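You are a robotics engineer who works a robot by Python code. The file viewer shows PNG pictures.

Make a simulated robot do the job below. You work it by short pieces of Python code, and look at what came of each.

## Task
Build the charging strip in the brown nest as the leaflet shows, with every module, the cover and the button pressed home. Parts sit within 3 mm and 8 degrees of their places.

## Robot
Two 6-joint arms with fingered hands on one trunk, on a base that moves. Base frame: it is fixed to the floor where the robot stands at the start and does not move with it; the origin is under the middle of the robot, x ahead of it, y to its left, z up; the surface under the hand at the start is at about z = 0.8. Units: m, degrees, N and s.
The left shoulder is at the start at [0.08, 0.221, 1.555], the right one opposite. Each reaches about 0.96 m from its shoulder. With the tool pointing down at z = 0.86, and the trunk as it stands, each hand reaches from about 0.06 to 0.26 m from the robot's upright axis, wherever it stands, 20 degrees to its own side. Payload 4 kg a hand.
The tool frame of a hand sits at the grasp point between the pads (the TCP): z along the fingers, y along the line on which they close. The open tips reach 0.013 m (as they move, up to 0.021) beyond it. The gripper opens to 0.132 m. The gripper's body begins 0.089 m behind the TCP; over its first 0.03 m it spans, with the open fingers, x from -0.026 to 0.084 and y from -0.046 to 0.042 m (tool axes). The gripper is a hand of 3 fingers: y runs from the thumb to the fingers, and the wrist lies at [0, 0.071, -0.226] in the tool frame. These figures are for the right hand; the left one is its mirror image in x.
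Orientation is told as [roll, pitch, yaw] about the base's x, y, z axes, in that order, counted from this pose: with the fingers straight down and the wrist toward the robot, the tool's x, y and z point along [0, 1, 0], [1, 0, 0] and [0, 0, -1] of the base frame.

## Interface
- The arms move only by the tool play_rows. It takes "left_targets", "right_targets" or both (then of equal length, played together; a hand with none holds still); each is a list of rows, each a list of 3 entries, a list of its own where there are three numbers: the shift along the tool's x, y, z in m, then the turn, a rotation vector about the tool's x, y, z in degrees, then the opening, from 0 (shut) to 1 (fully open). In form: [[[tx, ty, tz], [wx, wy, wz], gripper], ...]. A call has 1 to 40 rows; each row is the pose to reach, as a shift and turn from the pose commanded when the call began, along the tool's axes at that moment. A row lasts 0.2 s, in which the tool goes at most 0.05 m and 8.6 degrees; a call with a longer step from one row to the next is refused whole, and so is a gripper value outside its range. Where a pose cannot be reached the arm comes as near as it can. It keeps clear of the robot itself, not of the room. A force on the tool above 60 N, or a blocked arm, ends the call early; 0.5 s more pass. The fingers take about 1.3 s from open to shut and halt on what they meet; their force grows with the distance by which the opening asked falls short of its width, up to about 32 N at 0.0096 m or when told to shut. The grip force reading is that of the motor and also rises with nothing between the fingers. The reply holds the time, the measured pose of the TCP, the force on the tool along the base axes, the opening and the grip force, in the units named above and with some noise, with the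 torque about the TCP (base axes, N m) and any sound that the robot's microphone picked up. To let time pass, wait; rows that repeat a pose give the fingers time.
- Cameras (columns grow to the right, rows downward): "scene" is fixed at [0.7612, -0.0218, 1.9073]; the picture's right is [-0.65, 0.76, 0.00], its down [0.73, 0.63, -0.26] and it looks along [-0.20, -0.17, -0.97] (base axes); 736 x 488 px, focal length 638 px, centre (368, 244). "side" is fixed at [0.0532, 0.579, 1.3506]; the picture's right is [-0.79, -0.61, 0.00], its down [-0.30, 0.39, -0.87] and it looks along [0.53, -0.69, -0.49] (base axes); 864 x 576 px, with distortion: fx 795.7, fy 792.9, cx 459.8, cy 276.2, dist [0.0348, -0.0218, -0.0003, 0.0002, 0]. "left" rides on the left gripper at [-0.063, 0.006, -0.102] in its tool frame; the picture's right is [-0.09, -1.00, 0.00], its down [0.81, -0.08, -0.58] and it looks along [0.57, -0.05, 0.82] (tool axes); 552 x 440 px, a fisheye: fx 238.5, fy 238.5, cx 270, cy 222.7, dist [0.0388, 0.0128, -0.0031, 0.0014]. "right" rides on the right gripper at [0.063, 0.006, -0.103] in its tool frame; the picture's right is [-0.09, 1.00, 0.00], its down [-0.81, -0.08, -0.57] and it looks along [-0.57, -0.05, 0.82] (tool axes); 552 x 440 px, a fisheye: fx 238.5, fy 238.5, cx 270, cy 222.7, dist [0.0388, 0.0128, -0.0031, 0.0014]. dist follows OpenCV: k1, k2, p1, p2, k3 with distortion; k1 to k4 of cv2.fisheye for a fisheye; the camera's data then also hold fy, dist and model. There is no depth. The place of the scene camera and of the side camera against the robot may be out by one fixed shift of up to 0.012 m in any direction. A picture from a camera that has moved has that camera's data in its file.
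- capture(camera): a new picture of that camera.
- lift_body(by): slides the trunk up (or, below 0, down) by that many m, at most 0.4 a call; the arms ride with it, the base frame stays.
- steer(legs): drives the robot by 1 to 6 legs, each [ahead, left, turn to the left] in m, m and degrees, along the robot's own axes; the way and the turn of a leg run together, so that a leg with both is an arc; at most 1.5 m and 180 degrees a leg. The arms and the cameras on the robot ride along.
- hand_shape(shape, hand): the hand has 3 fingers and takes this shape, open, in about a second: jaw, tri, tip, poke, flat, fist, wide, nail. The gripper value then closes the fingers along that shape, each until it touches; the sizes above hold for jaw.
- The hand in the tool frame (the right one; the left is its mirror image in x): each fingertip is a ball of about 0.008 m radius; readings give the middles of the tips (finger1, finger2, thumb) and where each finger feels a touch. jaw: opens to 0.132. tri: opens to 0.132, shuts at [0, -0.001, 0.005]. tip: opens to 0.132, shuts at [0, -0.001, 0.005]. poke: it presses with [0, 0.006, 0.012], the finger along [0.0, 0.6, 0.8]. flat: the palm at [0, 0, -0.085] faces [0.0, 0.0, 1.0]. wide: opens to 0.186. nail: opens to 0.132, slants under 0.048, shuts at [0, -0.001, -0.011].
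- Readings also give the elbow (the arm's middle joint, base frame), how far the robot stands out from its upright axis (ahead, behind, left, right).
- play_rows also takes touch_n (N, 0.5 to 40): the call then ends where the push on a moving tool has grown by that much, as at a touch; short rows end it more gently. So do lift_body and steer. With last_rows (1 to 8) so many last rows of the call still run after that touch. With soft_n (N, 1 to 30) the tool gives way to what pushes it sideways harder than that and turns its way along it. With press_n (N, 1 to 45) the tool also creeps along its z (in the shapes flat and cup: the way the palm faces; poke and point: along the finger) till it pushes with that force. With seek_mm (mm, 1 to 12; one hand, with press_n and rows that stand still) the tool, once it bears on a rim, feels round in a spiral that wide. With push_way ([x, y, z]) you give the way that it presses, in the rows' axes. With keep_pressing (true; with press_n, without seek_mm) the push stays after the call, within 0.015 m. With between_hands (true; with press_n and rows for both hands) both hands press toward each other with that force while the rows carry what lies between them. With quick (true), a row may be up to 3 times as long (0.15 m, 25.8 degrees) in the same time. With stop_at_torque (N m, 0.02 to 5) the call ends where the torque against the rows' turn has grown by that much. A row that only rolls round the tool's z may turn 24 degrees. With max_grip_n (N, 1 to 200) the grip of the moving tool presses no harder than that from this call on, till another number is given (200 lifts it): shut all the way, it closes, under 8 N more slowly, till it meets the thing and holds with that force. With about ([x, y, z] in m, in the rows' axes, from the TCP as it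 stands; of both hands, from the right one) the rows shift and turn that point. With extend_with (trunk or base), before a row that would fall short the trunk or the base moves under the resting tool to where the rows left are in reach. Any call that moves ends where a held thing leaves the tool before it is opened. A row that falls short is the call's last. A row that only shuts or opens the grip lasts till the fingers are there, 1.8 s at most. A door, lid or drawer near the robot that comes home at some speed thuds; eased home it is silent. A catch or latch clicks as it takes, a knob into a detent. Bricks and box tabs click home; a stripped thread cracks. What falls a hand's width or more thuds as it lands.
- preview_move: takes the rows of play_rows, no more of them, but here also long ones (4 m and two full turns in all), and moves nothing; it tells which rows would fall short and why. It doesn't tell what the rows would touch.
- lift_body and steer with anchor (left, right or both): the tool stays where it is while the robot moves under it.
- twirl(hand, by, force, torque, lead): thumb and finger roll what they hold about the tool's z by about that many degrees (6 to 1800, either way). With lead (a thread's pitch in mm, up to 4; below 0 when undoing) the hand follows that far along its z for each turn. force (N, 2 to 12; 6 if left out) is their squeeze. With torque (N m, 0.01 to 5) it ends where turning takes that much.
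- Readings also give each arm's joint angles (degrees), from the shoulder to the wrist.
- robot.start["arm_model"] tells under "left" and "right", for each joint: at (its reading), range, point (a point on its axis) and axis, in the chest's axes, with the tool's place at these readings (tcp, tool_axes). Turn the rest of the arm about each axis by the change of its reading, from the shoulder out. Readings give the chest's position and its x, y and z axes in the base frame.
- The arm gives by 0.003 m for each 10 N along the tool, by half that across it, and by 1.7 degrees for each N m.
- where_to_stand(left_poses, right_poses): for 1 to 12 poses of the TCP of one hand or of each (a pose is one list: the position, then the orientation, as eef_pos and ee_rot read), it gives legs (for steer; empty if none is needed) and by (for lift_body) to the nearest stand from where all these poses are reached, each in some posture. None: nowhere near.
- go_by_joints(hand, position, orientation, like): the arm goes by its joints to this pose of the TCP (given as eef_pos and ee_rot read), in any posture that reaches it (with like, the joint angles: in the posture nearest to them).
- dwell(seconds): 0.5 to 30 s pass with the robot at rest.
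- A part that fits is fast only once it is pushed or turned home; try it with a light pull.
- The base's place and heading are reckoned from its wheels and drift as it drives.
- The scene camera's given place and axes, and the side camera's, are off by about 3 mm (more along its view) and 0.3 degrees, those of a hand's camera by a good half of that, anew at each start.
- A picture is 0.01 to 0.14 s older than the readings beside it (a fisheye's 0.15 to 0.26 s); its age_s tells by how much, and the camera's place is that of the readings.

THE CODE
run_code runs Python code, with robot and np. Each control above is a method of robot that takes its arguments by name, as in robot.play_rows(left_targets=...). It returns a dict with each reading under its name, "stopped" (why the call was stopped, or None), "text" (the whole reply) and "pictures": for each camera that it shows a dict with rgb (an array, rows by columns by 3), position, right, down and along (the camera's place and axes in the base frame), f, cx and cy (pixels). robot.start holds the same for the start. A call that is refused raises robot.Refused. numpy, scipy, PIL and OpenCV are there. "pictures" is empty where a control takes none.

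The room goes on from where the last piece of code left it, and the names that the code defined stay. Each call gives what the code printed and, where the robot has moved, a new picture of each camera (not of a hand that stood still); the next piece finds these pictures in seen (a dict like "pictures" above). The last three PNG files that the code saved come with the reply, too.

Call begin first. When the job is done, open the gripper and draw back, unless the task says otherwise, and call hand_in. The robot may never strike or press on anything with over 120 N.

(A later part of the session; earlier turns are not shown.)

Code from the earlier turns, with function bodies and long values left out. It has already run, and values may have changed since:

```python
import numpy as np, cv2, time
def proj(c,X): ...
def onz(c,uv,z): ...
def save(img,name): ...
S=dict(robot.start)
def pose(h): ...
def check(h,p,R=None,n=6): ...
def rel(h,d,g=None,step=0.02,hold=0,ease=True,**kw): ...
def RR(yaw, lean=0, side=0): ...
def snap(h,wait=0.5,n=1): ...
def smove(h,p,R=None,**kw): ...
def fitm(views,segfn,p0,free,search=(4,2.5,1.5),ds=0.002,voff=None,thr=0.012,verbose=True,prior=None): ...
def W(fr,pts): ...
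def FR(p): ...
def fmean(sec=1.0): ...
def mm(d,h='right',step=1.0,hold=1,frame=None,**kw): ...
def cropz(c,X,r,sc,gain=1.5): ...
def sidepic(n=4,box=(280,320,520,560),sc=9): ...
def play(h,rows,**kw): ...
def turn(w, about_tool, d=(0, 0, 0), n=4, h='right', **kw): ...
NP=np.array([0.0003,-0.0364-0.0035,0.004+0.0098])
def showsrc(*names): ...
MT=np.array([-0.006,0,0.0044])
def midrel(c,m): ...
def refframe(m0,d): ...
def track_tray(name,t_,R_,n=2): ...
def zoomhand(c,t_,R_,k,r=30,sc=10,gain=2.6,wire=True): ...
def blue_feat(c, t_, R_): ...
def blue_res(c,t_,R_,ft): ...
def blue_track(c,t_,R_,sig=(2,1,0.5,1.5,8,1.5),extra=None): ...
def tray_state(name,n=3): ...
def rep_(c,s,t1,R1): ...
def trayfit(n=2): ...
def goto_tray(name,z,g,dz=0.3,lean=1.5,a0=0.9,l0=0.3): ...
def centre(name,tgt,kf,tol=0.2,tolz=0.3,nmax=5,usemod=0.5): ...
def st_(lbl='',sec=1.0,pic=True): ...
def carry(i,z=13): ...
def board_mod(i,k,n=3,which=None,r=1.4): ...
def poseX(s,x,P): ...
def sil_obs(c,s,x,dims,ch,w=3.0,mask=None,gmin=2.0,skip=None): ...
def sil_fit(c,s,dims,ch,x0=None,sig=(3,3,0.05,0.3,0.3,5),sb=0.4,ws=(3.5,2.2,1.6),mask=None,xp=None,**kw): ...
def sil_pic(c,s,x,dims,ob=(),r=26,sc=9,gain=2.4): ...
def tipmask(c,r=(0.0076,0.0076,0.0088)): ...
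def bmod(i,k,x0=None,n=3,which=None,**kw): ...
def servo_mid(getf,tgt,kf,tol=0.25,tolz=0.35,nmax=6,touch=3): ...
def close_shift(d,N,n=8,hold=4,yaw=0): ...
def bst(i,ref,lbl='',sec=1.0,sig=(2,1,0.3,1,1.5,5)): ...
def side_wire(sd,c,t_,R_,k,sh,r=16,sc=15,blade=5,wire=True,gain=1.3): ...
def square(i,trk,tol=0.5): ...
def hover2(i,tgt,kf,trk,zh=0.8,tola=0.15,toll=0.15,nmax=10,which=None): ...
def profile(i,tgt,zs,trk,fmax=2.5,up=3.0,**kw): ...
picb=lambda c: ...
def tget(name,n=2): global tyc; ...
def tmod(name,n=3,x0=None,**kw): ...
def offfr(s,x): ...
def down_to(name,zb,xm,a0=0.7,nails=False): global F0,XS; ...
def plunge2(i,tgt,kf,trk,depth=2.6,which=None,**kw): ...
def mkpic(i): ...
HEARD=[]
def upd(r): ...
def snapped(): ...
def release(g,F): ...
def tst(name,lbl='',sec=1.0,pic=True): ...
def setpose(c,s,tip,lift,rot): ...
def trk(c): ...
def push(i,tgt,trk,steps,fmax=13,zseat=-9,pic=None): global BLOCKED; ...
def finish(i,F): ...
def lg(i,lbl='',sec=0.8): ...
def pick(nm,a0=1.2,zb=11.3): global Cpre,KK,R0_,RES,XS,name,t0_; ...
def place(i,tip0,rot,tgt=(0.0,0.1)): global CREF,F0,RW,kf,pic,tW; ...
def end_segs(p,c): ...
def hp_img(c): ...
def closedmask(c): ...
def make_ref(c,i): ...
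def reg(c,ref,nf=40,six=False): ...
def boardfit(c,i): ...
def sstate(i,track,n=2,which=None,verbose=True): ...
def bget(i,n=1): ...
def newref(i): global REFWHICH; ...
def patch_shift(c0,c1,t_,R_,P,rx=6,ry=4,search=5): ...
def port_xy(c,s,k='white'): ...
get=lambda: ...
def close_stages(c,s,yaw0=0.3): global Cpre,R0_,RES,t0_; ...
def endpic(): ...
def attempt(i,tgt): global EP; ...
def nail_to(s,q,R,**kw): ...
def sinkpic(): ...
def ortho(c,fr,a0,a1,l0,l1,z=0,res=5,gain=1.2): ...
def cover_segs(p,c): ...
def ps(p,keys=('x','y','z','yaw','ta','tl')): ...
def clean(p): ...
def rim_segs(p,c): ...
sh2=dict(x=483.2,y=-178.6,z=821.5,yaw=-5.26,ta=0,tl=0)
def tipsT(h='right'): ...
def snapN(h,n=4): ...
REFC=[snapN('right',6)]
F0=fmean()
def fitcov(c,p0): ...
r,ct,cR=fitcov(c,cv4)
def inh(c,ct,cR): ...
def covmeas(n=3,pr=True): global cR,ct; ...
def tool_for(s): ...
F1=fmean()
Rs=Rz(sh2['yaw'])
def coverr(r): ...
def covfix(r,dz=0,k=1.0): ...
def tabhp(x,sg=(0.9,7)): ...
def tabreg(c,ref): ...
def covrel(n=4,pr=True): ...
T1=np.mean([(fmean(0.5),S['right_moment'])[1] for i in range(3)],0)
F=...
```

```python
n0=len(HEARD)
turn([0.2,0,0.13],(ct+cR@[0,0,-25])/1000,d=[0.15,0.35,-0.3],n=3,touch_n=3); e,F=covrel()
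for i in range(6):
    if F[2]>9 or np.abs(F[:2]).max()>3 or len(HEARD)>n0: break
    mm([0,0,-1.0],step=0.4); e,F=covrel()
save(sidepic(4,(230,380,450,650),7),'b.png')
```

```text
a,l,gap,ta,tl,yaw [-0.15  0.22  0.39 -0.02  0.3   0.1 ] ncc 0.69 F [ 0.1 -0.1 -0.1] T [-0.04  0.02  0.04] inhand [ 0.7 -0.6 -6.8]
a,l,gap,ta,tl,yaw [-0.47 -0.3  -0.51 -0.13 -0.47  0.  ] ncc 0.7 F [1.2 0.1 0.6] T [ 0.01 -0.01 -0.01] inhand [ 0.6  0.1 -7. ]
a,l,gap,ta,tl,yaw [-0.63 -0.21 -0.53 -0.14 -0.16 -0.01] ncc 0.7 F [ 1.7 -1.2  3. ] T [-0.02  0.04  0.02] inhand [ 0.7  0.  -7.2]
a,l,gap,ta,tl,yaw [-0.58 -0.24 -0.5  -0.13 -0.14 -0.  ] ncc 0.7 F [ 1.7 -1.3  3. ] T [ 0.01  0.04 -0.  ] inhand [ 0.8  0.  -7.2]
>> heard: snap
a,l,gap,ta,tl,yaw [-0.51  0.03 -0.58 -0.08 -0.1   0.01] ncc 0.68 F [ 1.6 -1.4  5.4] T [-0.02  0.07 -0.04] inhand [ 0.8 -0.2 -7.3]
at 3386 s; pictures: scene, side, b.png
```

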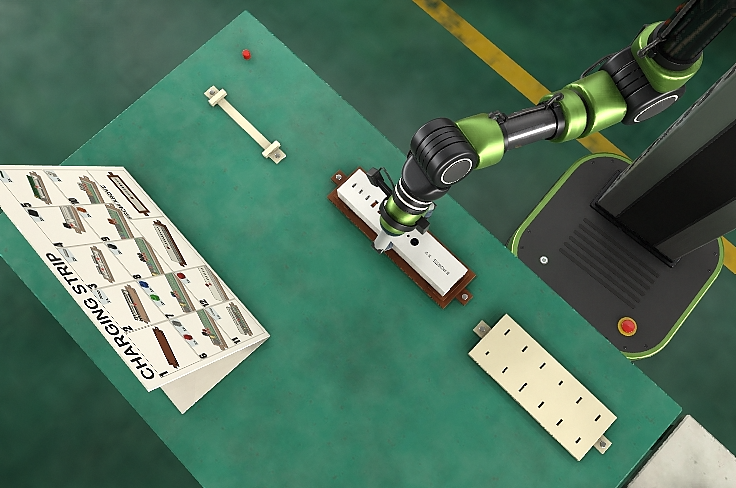

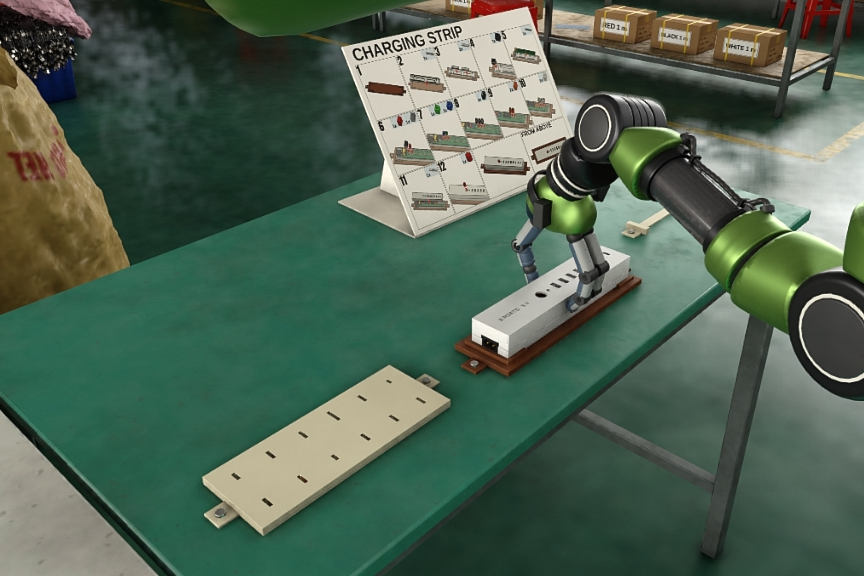

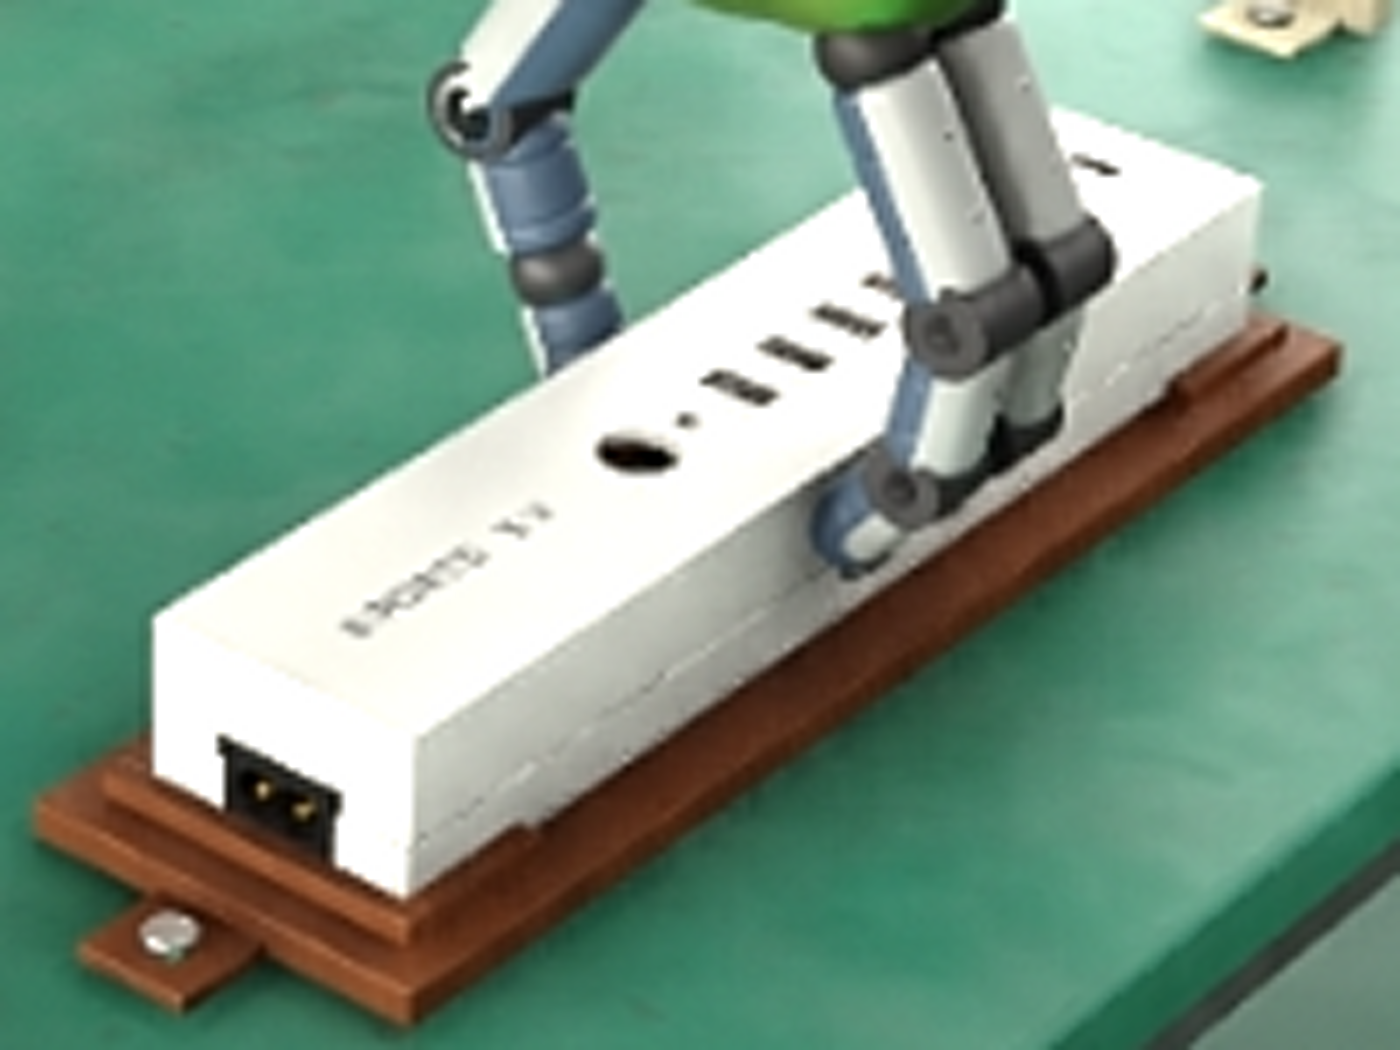

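```python
n0=len(HEARD)
for i in range(5):
    if F[2]>15: break
    mm([np.clip(0.15*F[0],-.3,.3),np.clip(0.15*F[1],-.3,.3),-1.0],step=0.4); e,F=covrel()
print(HEARD[n0:])
```

```text
a,l,gap,ta,tl,yaw [-0.51  0.12 -0.63 -0.09  0.03 -0.01] ncc 0.68 F [-0.8 -0.5  8.2] T [ 0.02  0.09 -0.05] inhand [ 0.7  0.  -7.5]
a,l,gap,ta,tl,yaw [-0.45  0.13 -0.52 -0.09  0.02  0.01] ncc 0.7 F [-0.1  1.   9.8] T [-0.01  0.06 -0.  ] inhand [ 0.6 -0.1 -7.6]
a,l,gap,ta,tl,yaw [-0.36 -0.   -0.57 -0.08 -0.09  0.01] ncc 0.69 F [-1.6  0.  12. ] T [-0.01  0.12 -0.02] inhand [ 0.7 -0.  -7.8]
a,l,gap,ta,tl,yaw [-0.26 -0.15 -0.61 -0.01 -0.16  0.09] ncc 0.68 F [ 0.4 -0.1 13.7] T [-0.    0.06 -0.03] inhand [ 0.7 -0.2 -7.9]
a,l,gap,ta,tl,yaw [-0.22 -0.14 -0.53 -0.01 -0.13  0.02] ncc 0.68 F [-0.7  1.3 14. ] T [-0.02  0.1  -0.  ] inhand [ 0.7 -0.2 -8. ]
[]
at 3398 s; pictures: scene, side
```

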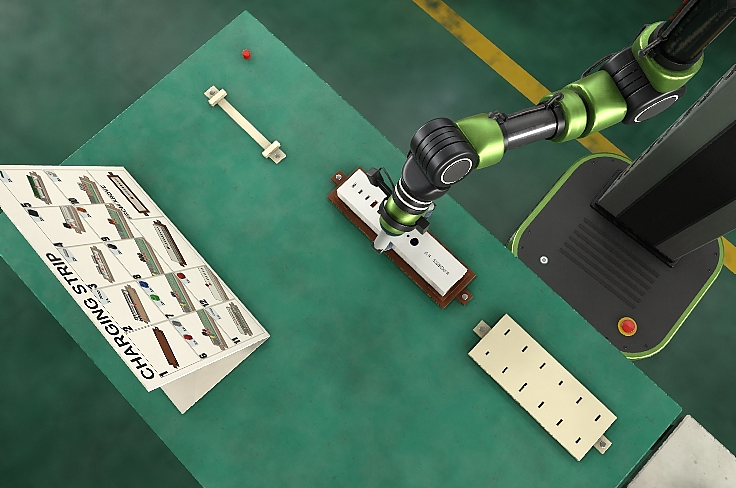

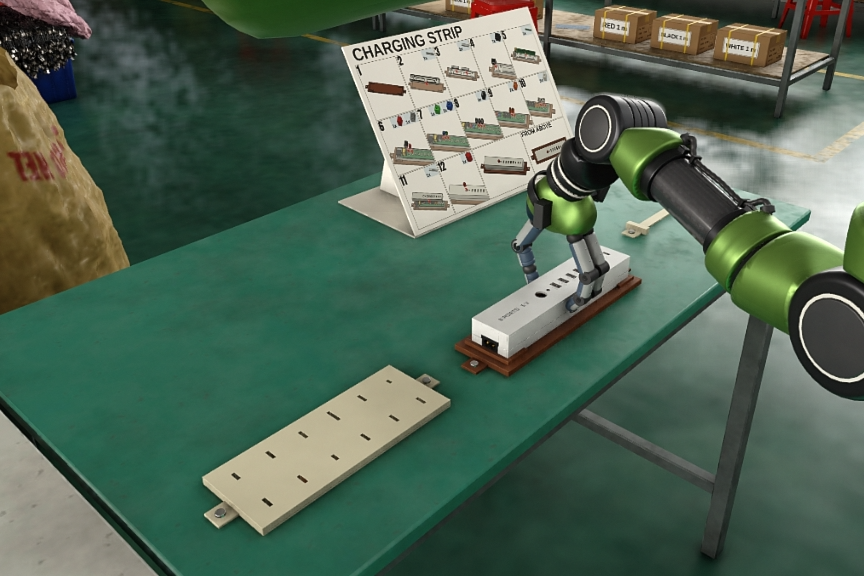

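```python
for i in range(14):
    if F[2]<-1.2 or e[2]>0.6 or len(HEARD)>n0: break
    dz=1.5 if F[2]>6 else (0.8 if F[2]>1.5 else 0.45)
    mm([np.clip(0.12*F[0],-.3,.3),np.clip(0.12*F[1],-.3,.3),dz],step=0.4); e,F=covrel(3)
print(HEARD[n0:])
save(sidepic(4,(230,380,450,650),7),'b.png')
```

```text
a,l,gap,ta,tl,yaw [-0.16 -0.13 -0.56 -0.02 -0.24 -0.03] ncc 0.68 F [ 1.  -0.1 11.9] T [-0.03  0.02 -0.03] inhand [ 0.7 -0.2 -7.9]
a,l,gap,ta,tl,yaw [-0.33 -0.17 -0.53 -0.02 -0.12  0.05] ncc 0.68 F [-1.7 -0.4 10.6] T [-0.01  0.09 -0.01] inhand [ 0.7 -0.1 -7.8]
a,l,gap,ta,tl,yaw [-0.23  0.03 -0.54 -0.11 -0.06 -0.01] ncc 0.68 F [-0.4 -0.6  6.2] T [-0.05  0.03 -0.03] inhand [ 0.7 -0.2 -7.5]
a,l,gap,ta,tl,yaw [-0.44  0.08 -0.51 -0.1  -0.01  0.04] ncc 0.68 F [ 0.7 -0.2  3.8] T [-0.02  0.01  0.01] inhand [ 0.7 -0.4 -7.4]
a,l,gap,ta,tl,yaw [-0.45  0.03 -0.64 -0.1  -0.08  0.06] ncc 0.69 F [-0.3 -0.4  1.6] T [-0.02  0.01 -0.04] inhand [ 0.7 -0.3 -7.3]
a,l,gap,ta,tl,yaw [-0.42  0.13 -0.57 -0.1  -0.04  0.08] ncc 0.68 F [-0.2 -0.1  1.9] T [0.04 0.04 0.02] inhand [ 0.7 -0.3 -7.3]
a,l,gap,ta,tl,yaw [-0.72  0.11 -0.58  0.02 -0.08 -0.13] ncc 0.68 F [ 0.5  0.4 -0.9] T [-0.03 -0.05 -0.07] inhand [ 0.7 -0.4 -7.1]
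a,l,gap,ta,tl,yaw [-0.72  0.   -0.55  0.03 -0.09 -0.1 ] ncc 0.68 F [ 0.   0.3 -1.4] T [-0.01  0.01 -0.01] inhand [ 0.7 -0.3 -7.1]
[]
at 3418 s; pictures: scene, side, b.png
```

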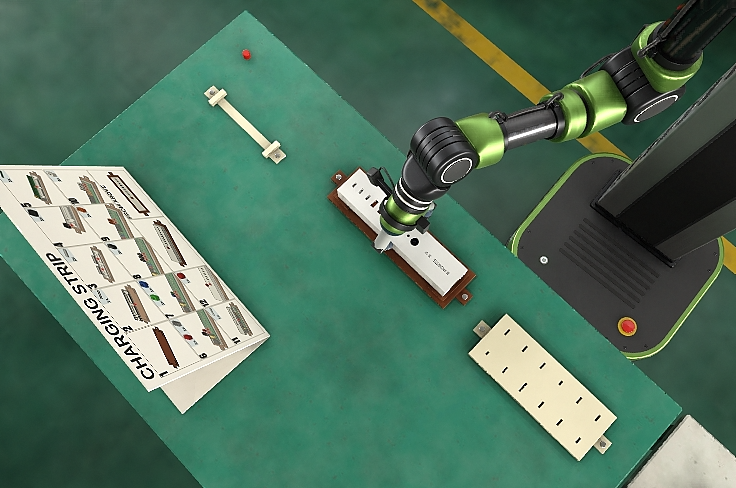

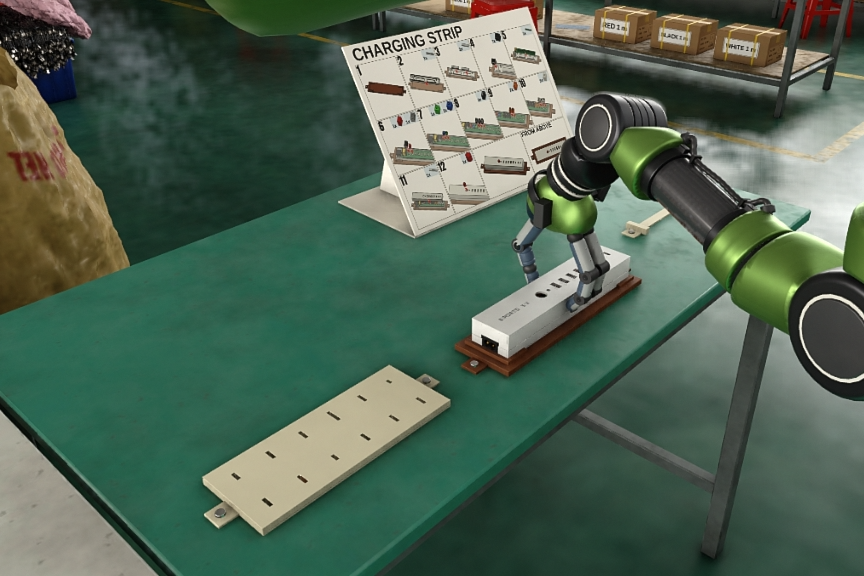

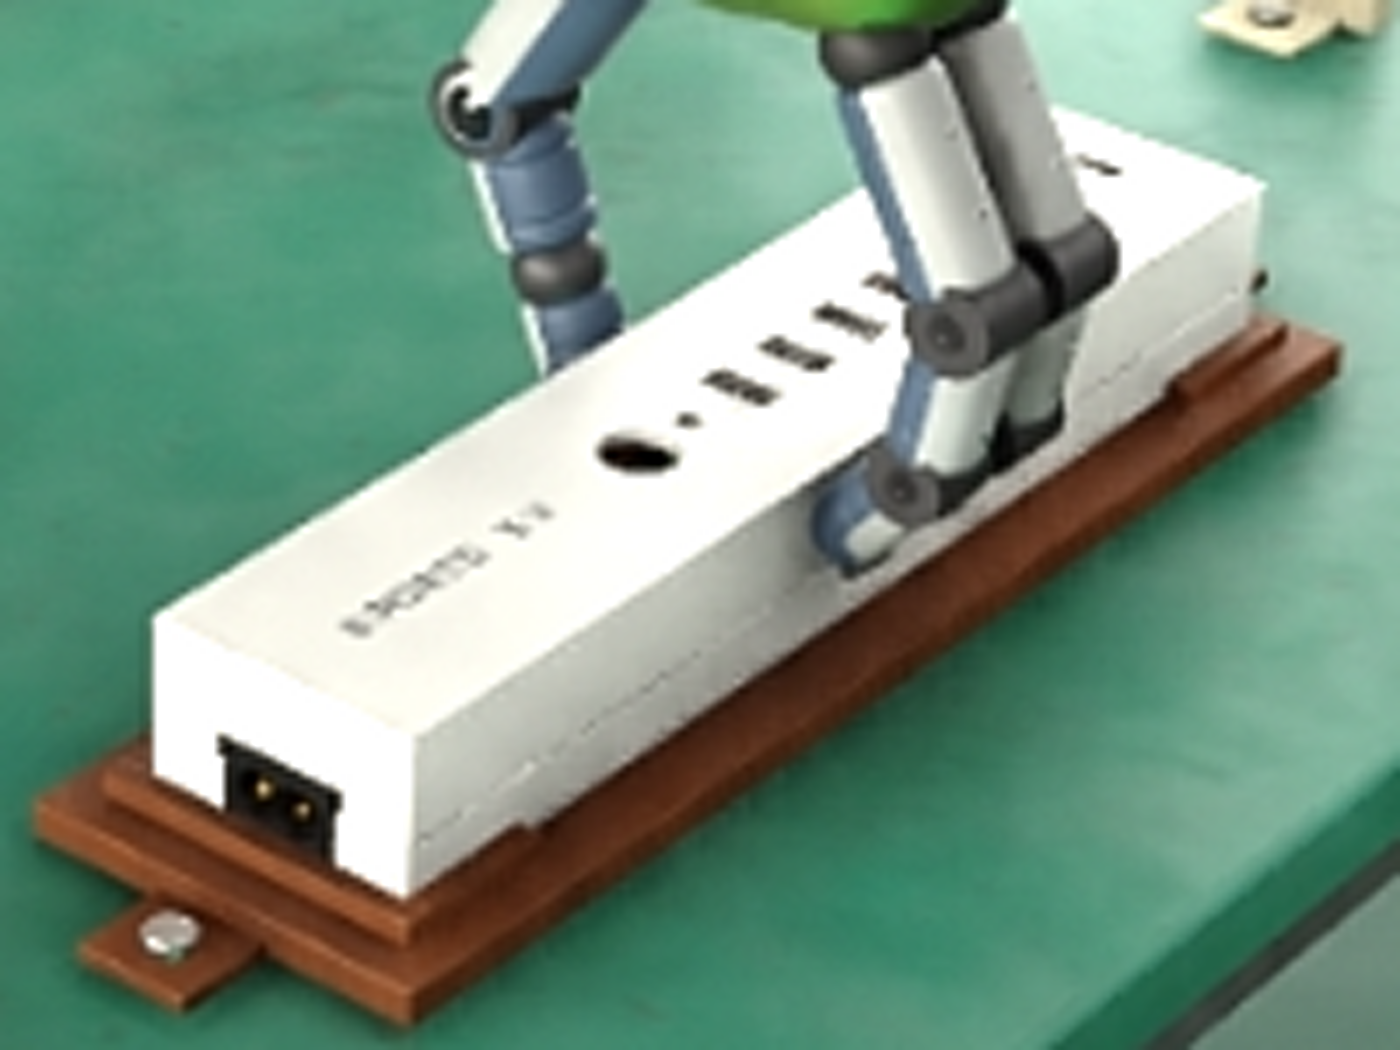

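```python
mm([0,0,-1.2],step=0.4); e,F=covrel(3)
play('right',[[[0,0,0],[0,0,0],g] for g in (0.40,0.42,0.45,0.5,0.56,0.62)]); print(S['right_opening'],np.round(fmean()-F0,2))
mm([0,0,35],step=5,touch_n=4)
cvs=dict(sh2,z=846.0)
X=W(FR(cvs),[0,32+55,0]); X[2]=0.875
print(check('right',X,RR(180-5.26)))
X=W(FR(cvs),[0,32+45,0]); X[2]=0.875
print(check('right',X,RR(180-5.26)), check('right',X,RR(150)))
c=snap('right',0.5,4); r=fitm([c],cover_segs,cvs,['x','y','z','yaw'],verbose=False); print(ps(r),r['_n'],round(r['_e'],2)); print(HEARD[n0:])
```

```text
a,l,gap,ta,tl,yaw [-0.71  0.04 -0.49  0.02 -0.01 -0.1 ] ncc 0.69 F [-0.5 -0.2  1.2] T [-0.04  0.   -0.02] inhand [ 0.7 -0.3 -7.2]
0.0793 [-0.46  0.    0.34]
(array([ 12.1,  -3.8,   0. , 114.7,   5.6, -71.3, 172. ]), 0.31229624236597125)
(array([ 13.7,  -3.6,   0. , 114.5,   6.5, -71.5, 170.5]), 2.173410626319661e-11) (array([ 19.8,  -6.3,   0. , 115.4,  11.1, -66.5, 172. ]), 62.872586134242695)
x=481.38 y=-178.18 z=846.34 yaw=-5.37 ta=0.00 tl=0.00 390 0.15
[]
at 3426 s; pictures: scene, right, side
```

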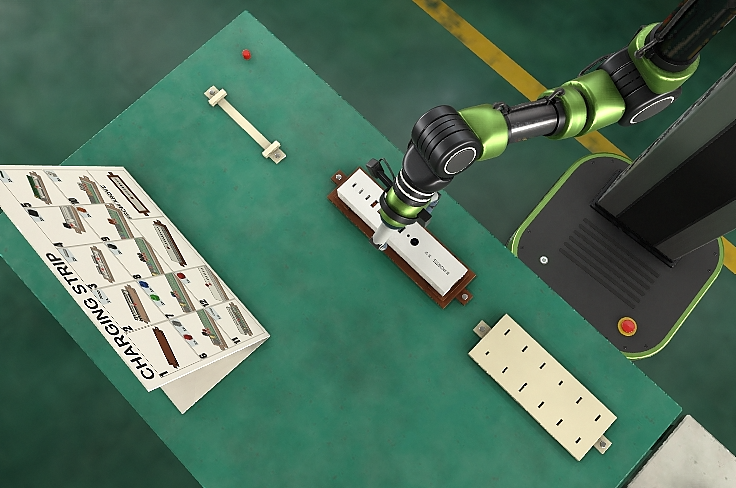

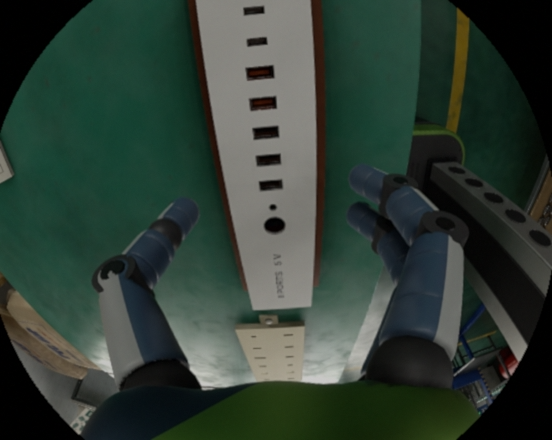

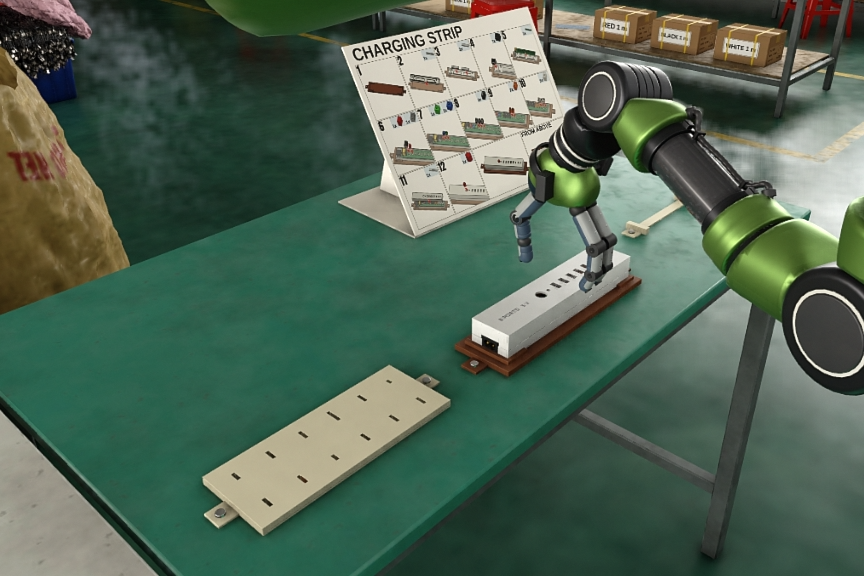

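```python
X=W(FR(cvs),[0,32+45,0]); X[2]=0.868
smove('right',X,RR(180-3.0)); HV=snap('right',0.6,10); r=fitm([HV],cover_segs,cvs,['x','y','z','yaw'],verbose=False); print(ps(r),r['_n'],round(r['_e'],2))
im=ortho(HV,FR(r),-15,15,-8,46,z=0,res=22,gain=1.0).astype(float); im2=np.clip((im/255)**0.6*255*2.2,0,255).astype(np.uint8)
save(np.hstack([im.astype(np.uint8),im2]),'a.png')
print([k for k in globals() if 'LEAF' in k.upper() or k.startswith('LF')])
```

```text
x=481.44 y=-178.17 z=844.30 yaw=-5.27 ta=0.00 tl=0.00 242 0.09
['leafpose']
at 3428 s; pictures: scene, right, side, a.png
```

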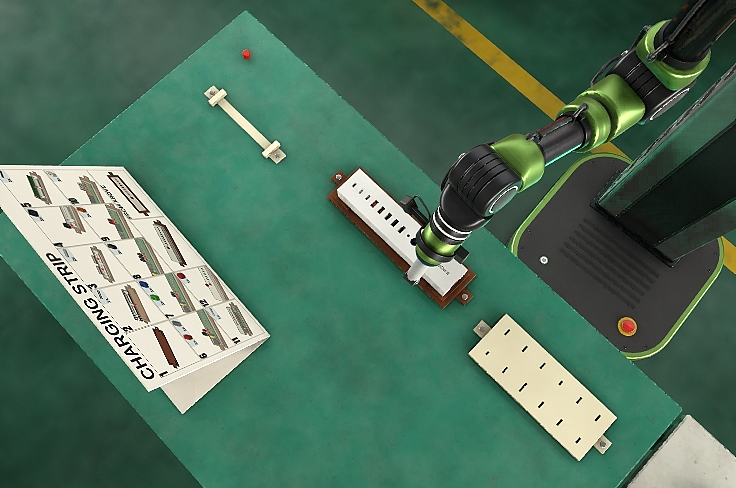

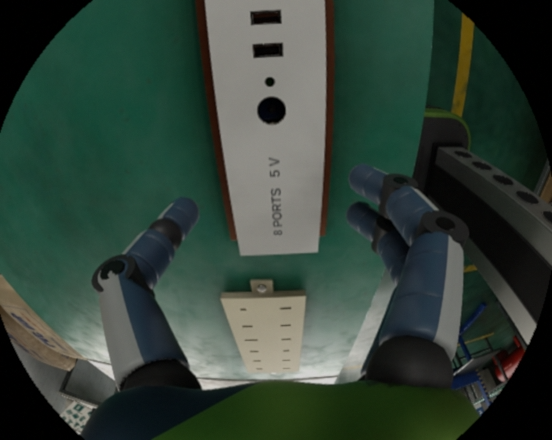

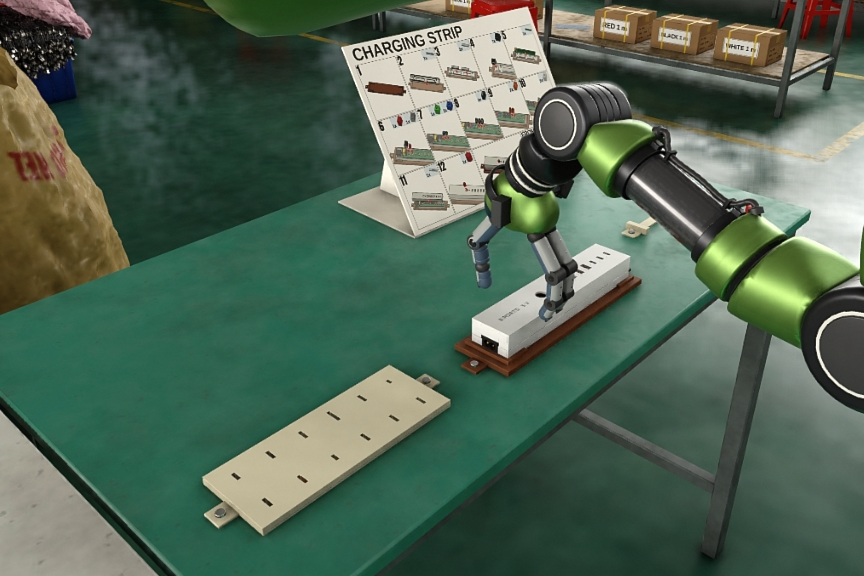

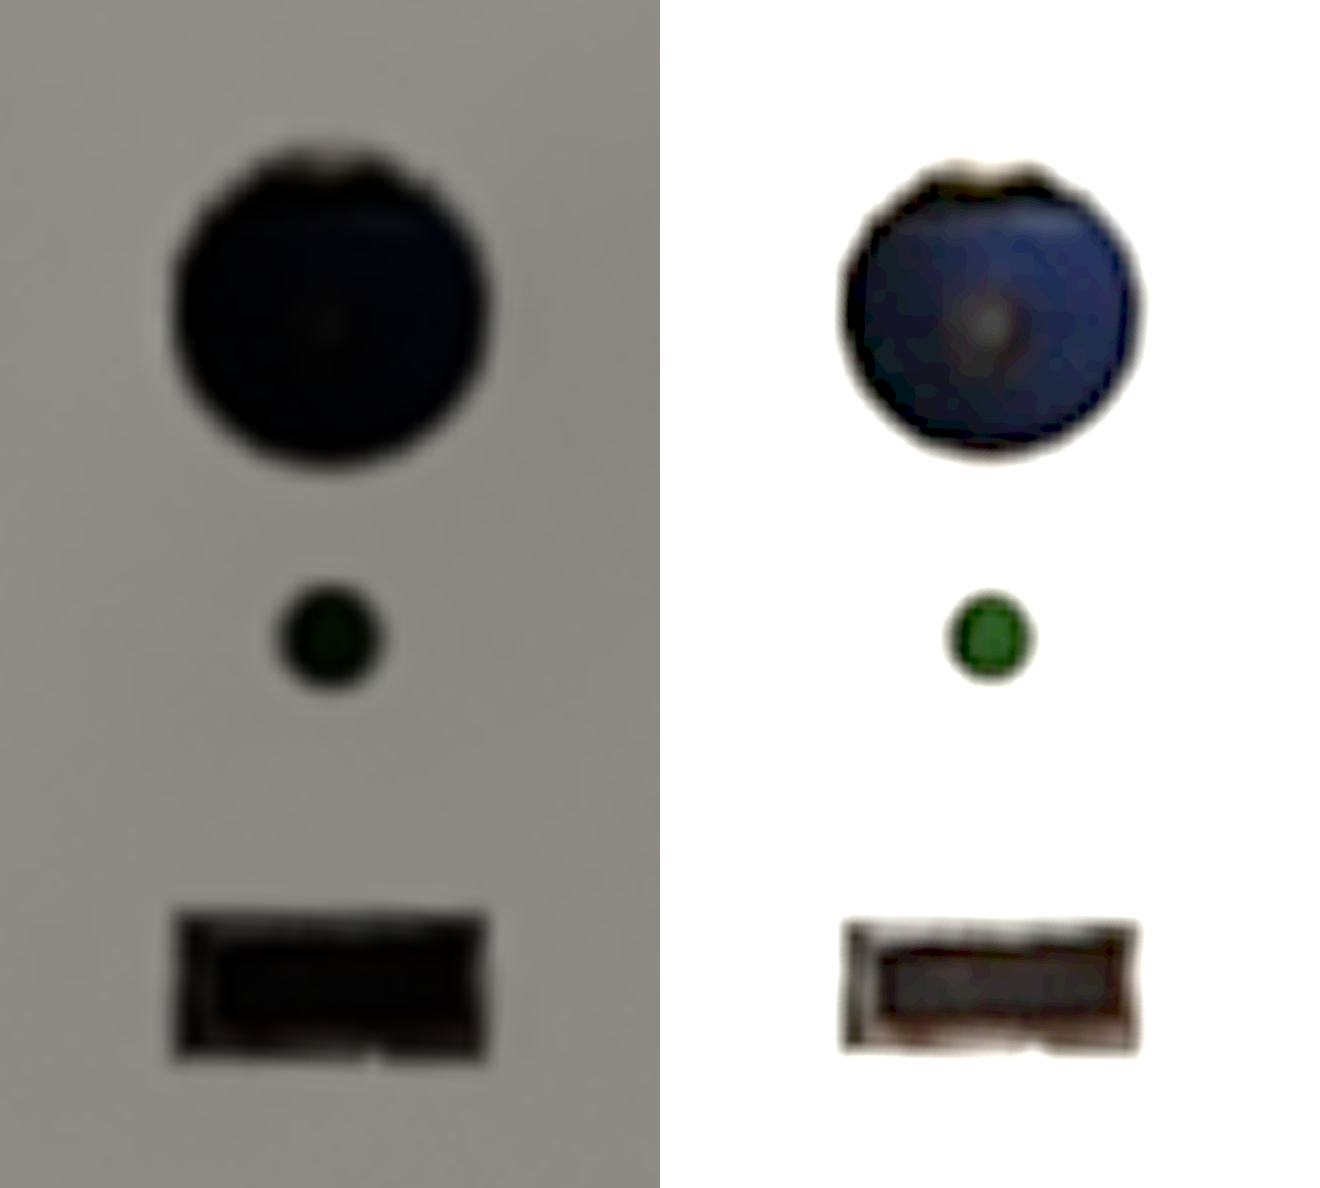

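```python
cvs=dict(cvs,x=482.0,y=-178.3,z=845.5,yaw=-5.3)
rel('right',[0,0,0.05])
for yaw in (180,165,150,135,120,90):
    q,e=check('right',np.array([0.397,-0.634,0.815]),RR(yaw)); q2,e2=check('right',np.array([0.397,-0.634,0.88]),RR(yaw)); print(yaw,np.round(q),round(e,2),round(e2,2))
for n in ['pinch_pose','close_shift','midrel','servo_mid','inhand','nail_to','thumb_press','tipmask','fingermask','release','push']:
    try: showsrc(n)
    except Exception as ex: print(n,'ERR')
print(MT,NP)
```

```text
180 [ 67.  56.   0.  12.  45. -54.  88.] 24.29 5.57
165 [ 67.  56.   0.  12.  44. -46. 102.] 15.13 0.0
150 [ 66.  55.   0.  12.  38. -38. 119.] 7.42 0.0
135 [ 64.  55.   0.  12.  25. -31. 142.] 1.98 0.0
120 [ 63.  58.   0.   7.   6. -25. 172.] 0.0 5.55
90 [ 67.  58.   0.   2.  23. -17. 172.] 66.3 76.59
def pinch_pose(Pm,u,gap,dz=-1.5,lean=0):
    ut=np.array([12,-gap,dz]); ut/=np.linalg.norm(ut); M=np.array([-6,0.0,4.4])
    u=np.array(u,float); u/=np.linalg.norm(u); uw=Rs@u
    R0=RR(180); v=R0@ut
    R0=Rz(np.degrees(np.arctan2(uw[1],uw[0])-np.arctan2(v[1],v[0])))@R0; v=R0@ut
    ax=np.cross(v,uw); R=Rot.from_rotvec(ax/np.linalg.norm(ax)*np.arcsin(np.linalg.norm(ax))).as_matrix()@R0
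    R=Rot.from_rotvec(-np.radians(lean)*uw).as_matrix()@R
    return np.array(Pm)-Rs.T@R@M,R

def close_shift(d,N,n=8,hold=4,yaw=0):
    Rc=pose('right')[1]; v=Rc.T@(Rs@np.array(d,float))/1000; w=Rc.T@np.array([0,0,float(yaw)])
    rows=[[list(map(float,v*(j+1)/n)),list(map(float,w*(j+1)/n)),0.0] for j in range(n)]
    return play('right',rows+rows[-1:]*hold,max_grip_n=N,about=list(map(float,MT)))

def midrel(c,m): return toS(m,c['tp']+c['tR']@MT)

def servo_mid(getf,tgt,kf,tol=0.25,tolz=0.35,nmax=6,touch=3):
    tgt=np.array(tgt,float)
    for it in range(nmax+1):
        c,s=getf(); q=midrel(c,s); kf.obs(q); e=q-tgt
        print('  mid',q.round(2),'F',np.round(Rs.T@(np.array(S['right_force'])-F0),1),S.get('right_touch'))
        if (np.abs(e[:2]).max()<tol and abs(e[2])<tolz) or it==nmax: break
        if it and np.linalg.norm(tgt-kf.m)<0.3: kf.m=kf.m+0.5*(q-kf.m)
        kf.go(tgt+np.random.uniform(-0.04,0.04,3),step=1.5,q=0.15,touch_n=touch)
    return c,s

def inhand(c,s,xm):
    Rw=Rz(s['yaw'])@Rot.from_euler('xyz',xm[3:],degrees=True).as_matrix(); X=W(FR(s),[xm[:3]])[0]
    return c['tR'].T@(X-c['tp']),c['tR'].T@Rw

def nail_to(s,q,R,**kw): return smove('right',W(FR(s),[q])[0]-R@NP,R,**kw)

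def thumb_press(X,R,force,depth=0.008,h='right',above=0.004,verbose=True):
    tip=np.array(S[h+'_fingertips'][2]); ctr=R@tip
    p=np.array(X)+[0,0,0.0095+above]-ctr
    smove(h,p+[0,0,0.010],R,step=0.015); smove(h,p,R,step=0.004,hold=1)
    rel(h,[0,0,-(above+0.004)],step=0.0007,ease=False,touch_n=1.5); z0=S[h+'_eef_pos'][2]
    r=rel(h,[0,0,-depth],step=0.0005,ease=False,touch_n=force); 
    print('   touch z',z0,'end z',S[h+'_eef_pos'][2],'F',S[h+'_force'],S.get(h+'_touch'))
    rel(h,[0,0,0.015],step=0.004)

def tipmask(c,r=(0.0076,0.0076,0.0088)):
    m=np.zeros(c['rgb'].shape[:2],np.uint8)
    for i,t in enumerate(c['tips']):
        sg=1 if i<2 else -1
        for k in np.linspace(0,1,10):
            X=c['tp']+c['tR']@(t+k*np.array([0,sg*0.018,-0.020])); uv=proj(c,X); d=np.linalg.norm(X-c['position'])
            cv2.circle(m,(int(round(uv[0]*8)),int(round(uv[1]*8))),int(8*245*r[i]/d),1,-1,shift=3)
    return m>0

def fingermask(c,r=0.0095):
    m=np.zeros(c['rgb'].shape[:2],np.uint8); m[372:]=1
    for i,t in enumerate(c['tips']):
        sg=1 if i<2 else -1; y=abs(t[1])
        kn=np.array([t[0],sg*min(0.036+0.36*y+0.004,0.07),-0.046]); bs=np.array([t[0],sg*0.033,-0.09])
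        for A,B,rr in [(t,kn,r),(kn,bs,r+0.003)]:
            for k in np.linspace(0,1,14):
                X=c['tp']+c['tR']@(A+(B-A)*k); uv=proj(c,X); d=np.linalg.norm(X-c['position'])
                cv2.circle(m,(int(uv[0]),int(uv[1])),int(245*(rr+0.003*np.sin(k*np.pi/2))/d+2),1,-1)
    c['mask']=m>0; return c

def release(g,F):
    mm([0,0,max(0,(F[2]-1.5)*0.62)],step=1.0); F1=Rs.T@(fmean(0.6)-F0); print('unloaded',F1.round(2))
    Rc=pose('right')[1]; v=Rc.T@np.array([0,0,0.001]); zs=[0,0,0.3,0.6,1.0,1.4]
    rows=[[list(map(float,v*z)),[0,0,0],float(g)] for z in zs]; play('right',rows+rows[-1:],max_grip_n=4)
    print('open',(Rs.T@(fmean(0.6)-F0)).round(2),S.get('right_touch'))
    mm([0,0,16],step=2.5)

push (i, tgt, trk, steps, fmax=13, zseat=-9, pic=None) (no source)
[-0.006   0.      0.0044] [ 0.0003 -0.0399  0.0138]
at 3430 s; pictures: scene, right, side
```

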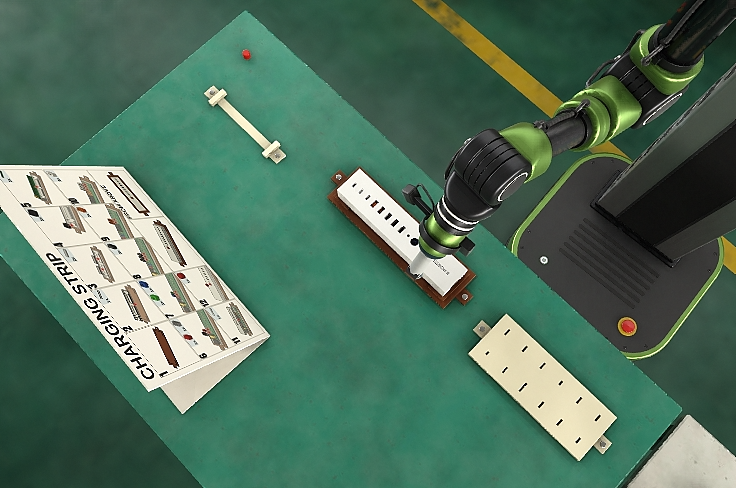

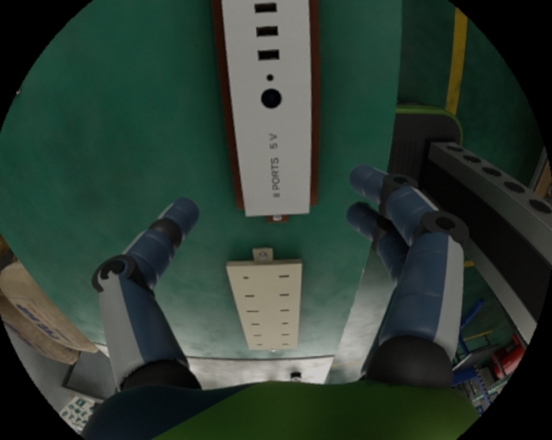

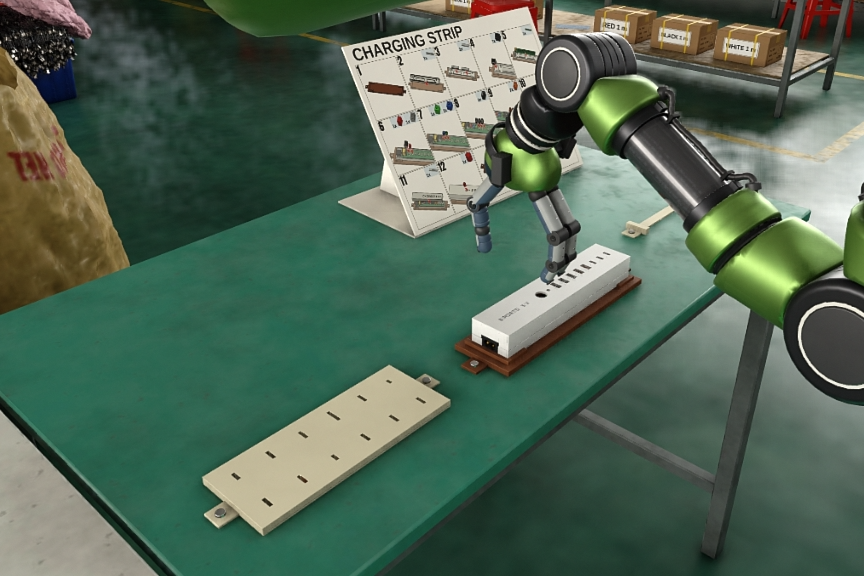

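```python
smove('right',np.array([0.47,-0.25,0.95]),RR(175))
r_=upd(robot.steer(legs=[[0,-0.15,0]])); print(r_['stopped'],S['chest position'],np.round(pose('right')[0],4),np.round(S['right_joint angles']))
for yaw in (180,165,150,135):
    q,e=check('right',np.array([0.397,-0.634,0.815]),RR(yaw)); print(yaw,np.round(q),round(e,2))
for yaw in (175,190,205,220):
    q,e=check('right',np.array([0.485,-0.146,0.86]),RR(yaw)); print('hole',yaw,np.round(q),round(e,2))
```

```text
None [0.0089, 0.0641, 1.3913] [ 0.4668 -0.4038  0.9499] [ 36.   7.   0. 116.  20. -87. 153.]
180 [ 62.  25.   0.  68.  36. -75. 113.] 0.0
165 [ 60.  22.   0.  72.  30. -67. 128.] 0.0
150 [ 59.  20.   0.  75.  22. -61. 145.] 0.0
135 [ 57.  19.   0.  76.  10. -56. 164.] 0.0
hole 175 [  2.  -8.   0. 115.   9. -67. 172.] 35.36
hole 190 [ -1.  -6.   0. 115.   7. -69. 170.] 0.0
hole 205 [  2.  -5.   0. 114.  18. -73. 152.] 0.0
hole 220 [  4.  -4.   0. 112.  28. -79. 137.] 0.0
at 3434 s; pictures: scene, right, left, side
```

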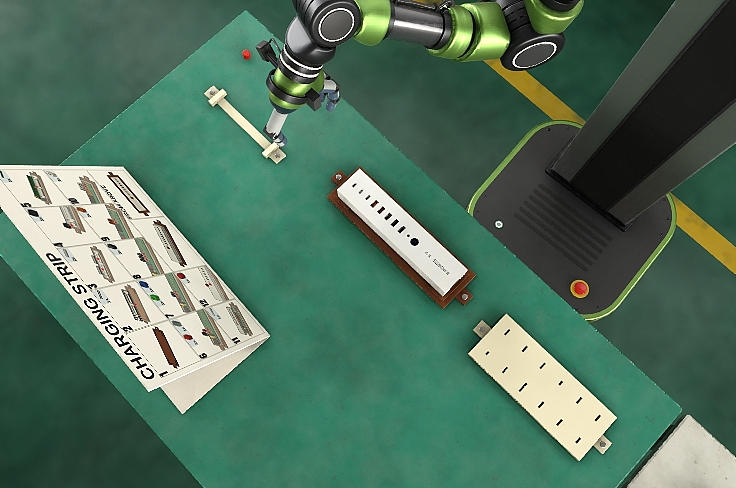

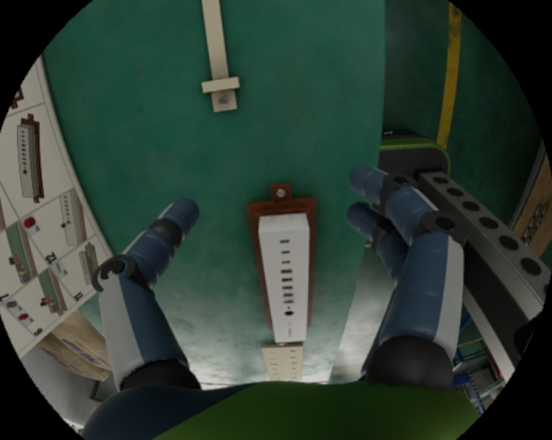

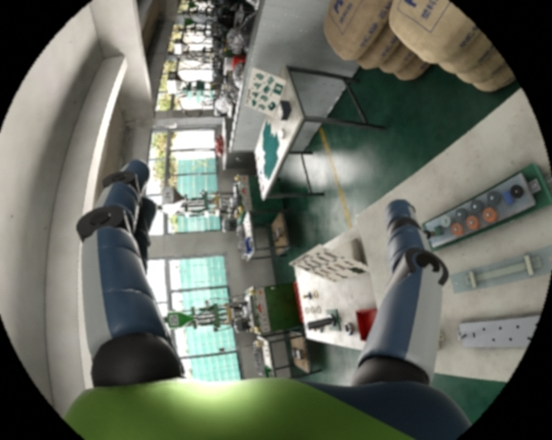

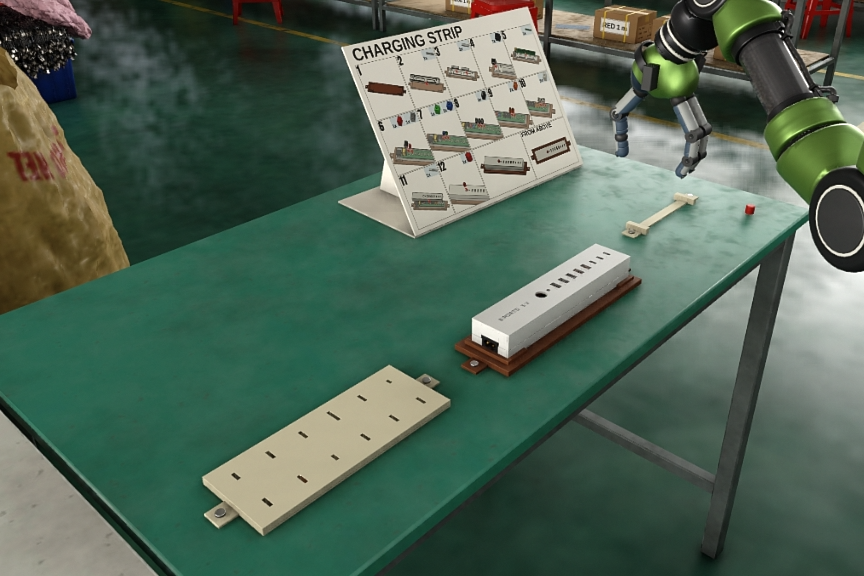

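```python
Rb=RR(170); BV=[]
smove('right',np.array([0.40,-0.62,0.93]),Rb)
for p in [(0.400,-0.575,0.86),(0.397,-0.634,0.85)]:
    smove('right',np.array(p),Rb); BV.append(snap('right',0.6,6))
def redmask(c):
    im=c['rgb'].astype(float); return (im[...,0]>1.6*im[...,1]+5)&(im[...,0]>50)
ims=[]
for c in BV:
    m=redmask(c); u=proj(c,np.array([0.397,-0.634,0.807])); yy,xx=np.nonzero(m); k=np.hypot(xx-u[0],yy-u[1])<45
    uv=np.array([xx[k].mean(),yy[k].mean()]); X=onz(c,uv,0.807); print(uv,k.sum(),np.round(X,4)); ims.append(cropz(c,np.ravel(X),24,13,1.6)[0])
save(np.hstack(ims),'a.png')
```

```text
[260.3252  73.0134] 449 [ 0.3895 -0.6384  0.807 ]
[280.7947 166.9823] 453 [ 0.3899 -0.6381  0.807 ]
at 3442 s; pictures: scene, right, side, a.png
```

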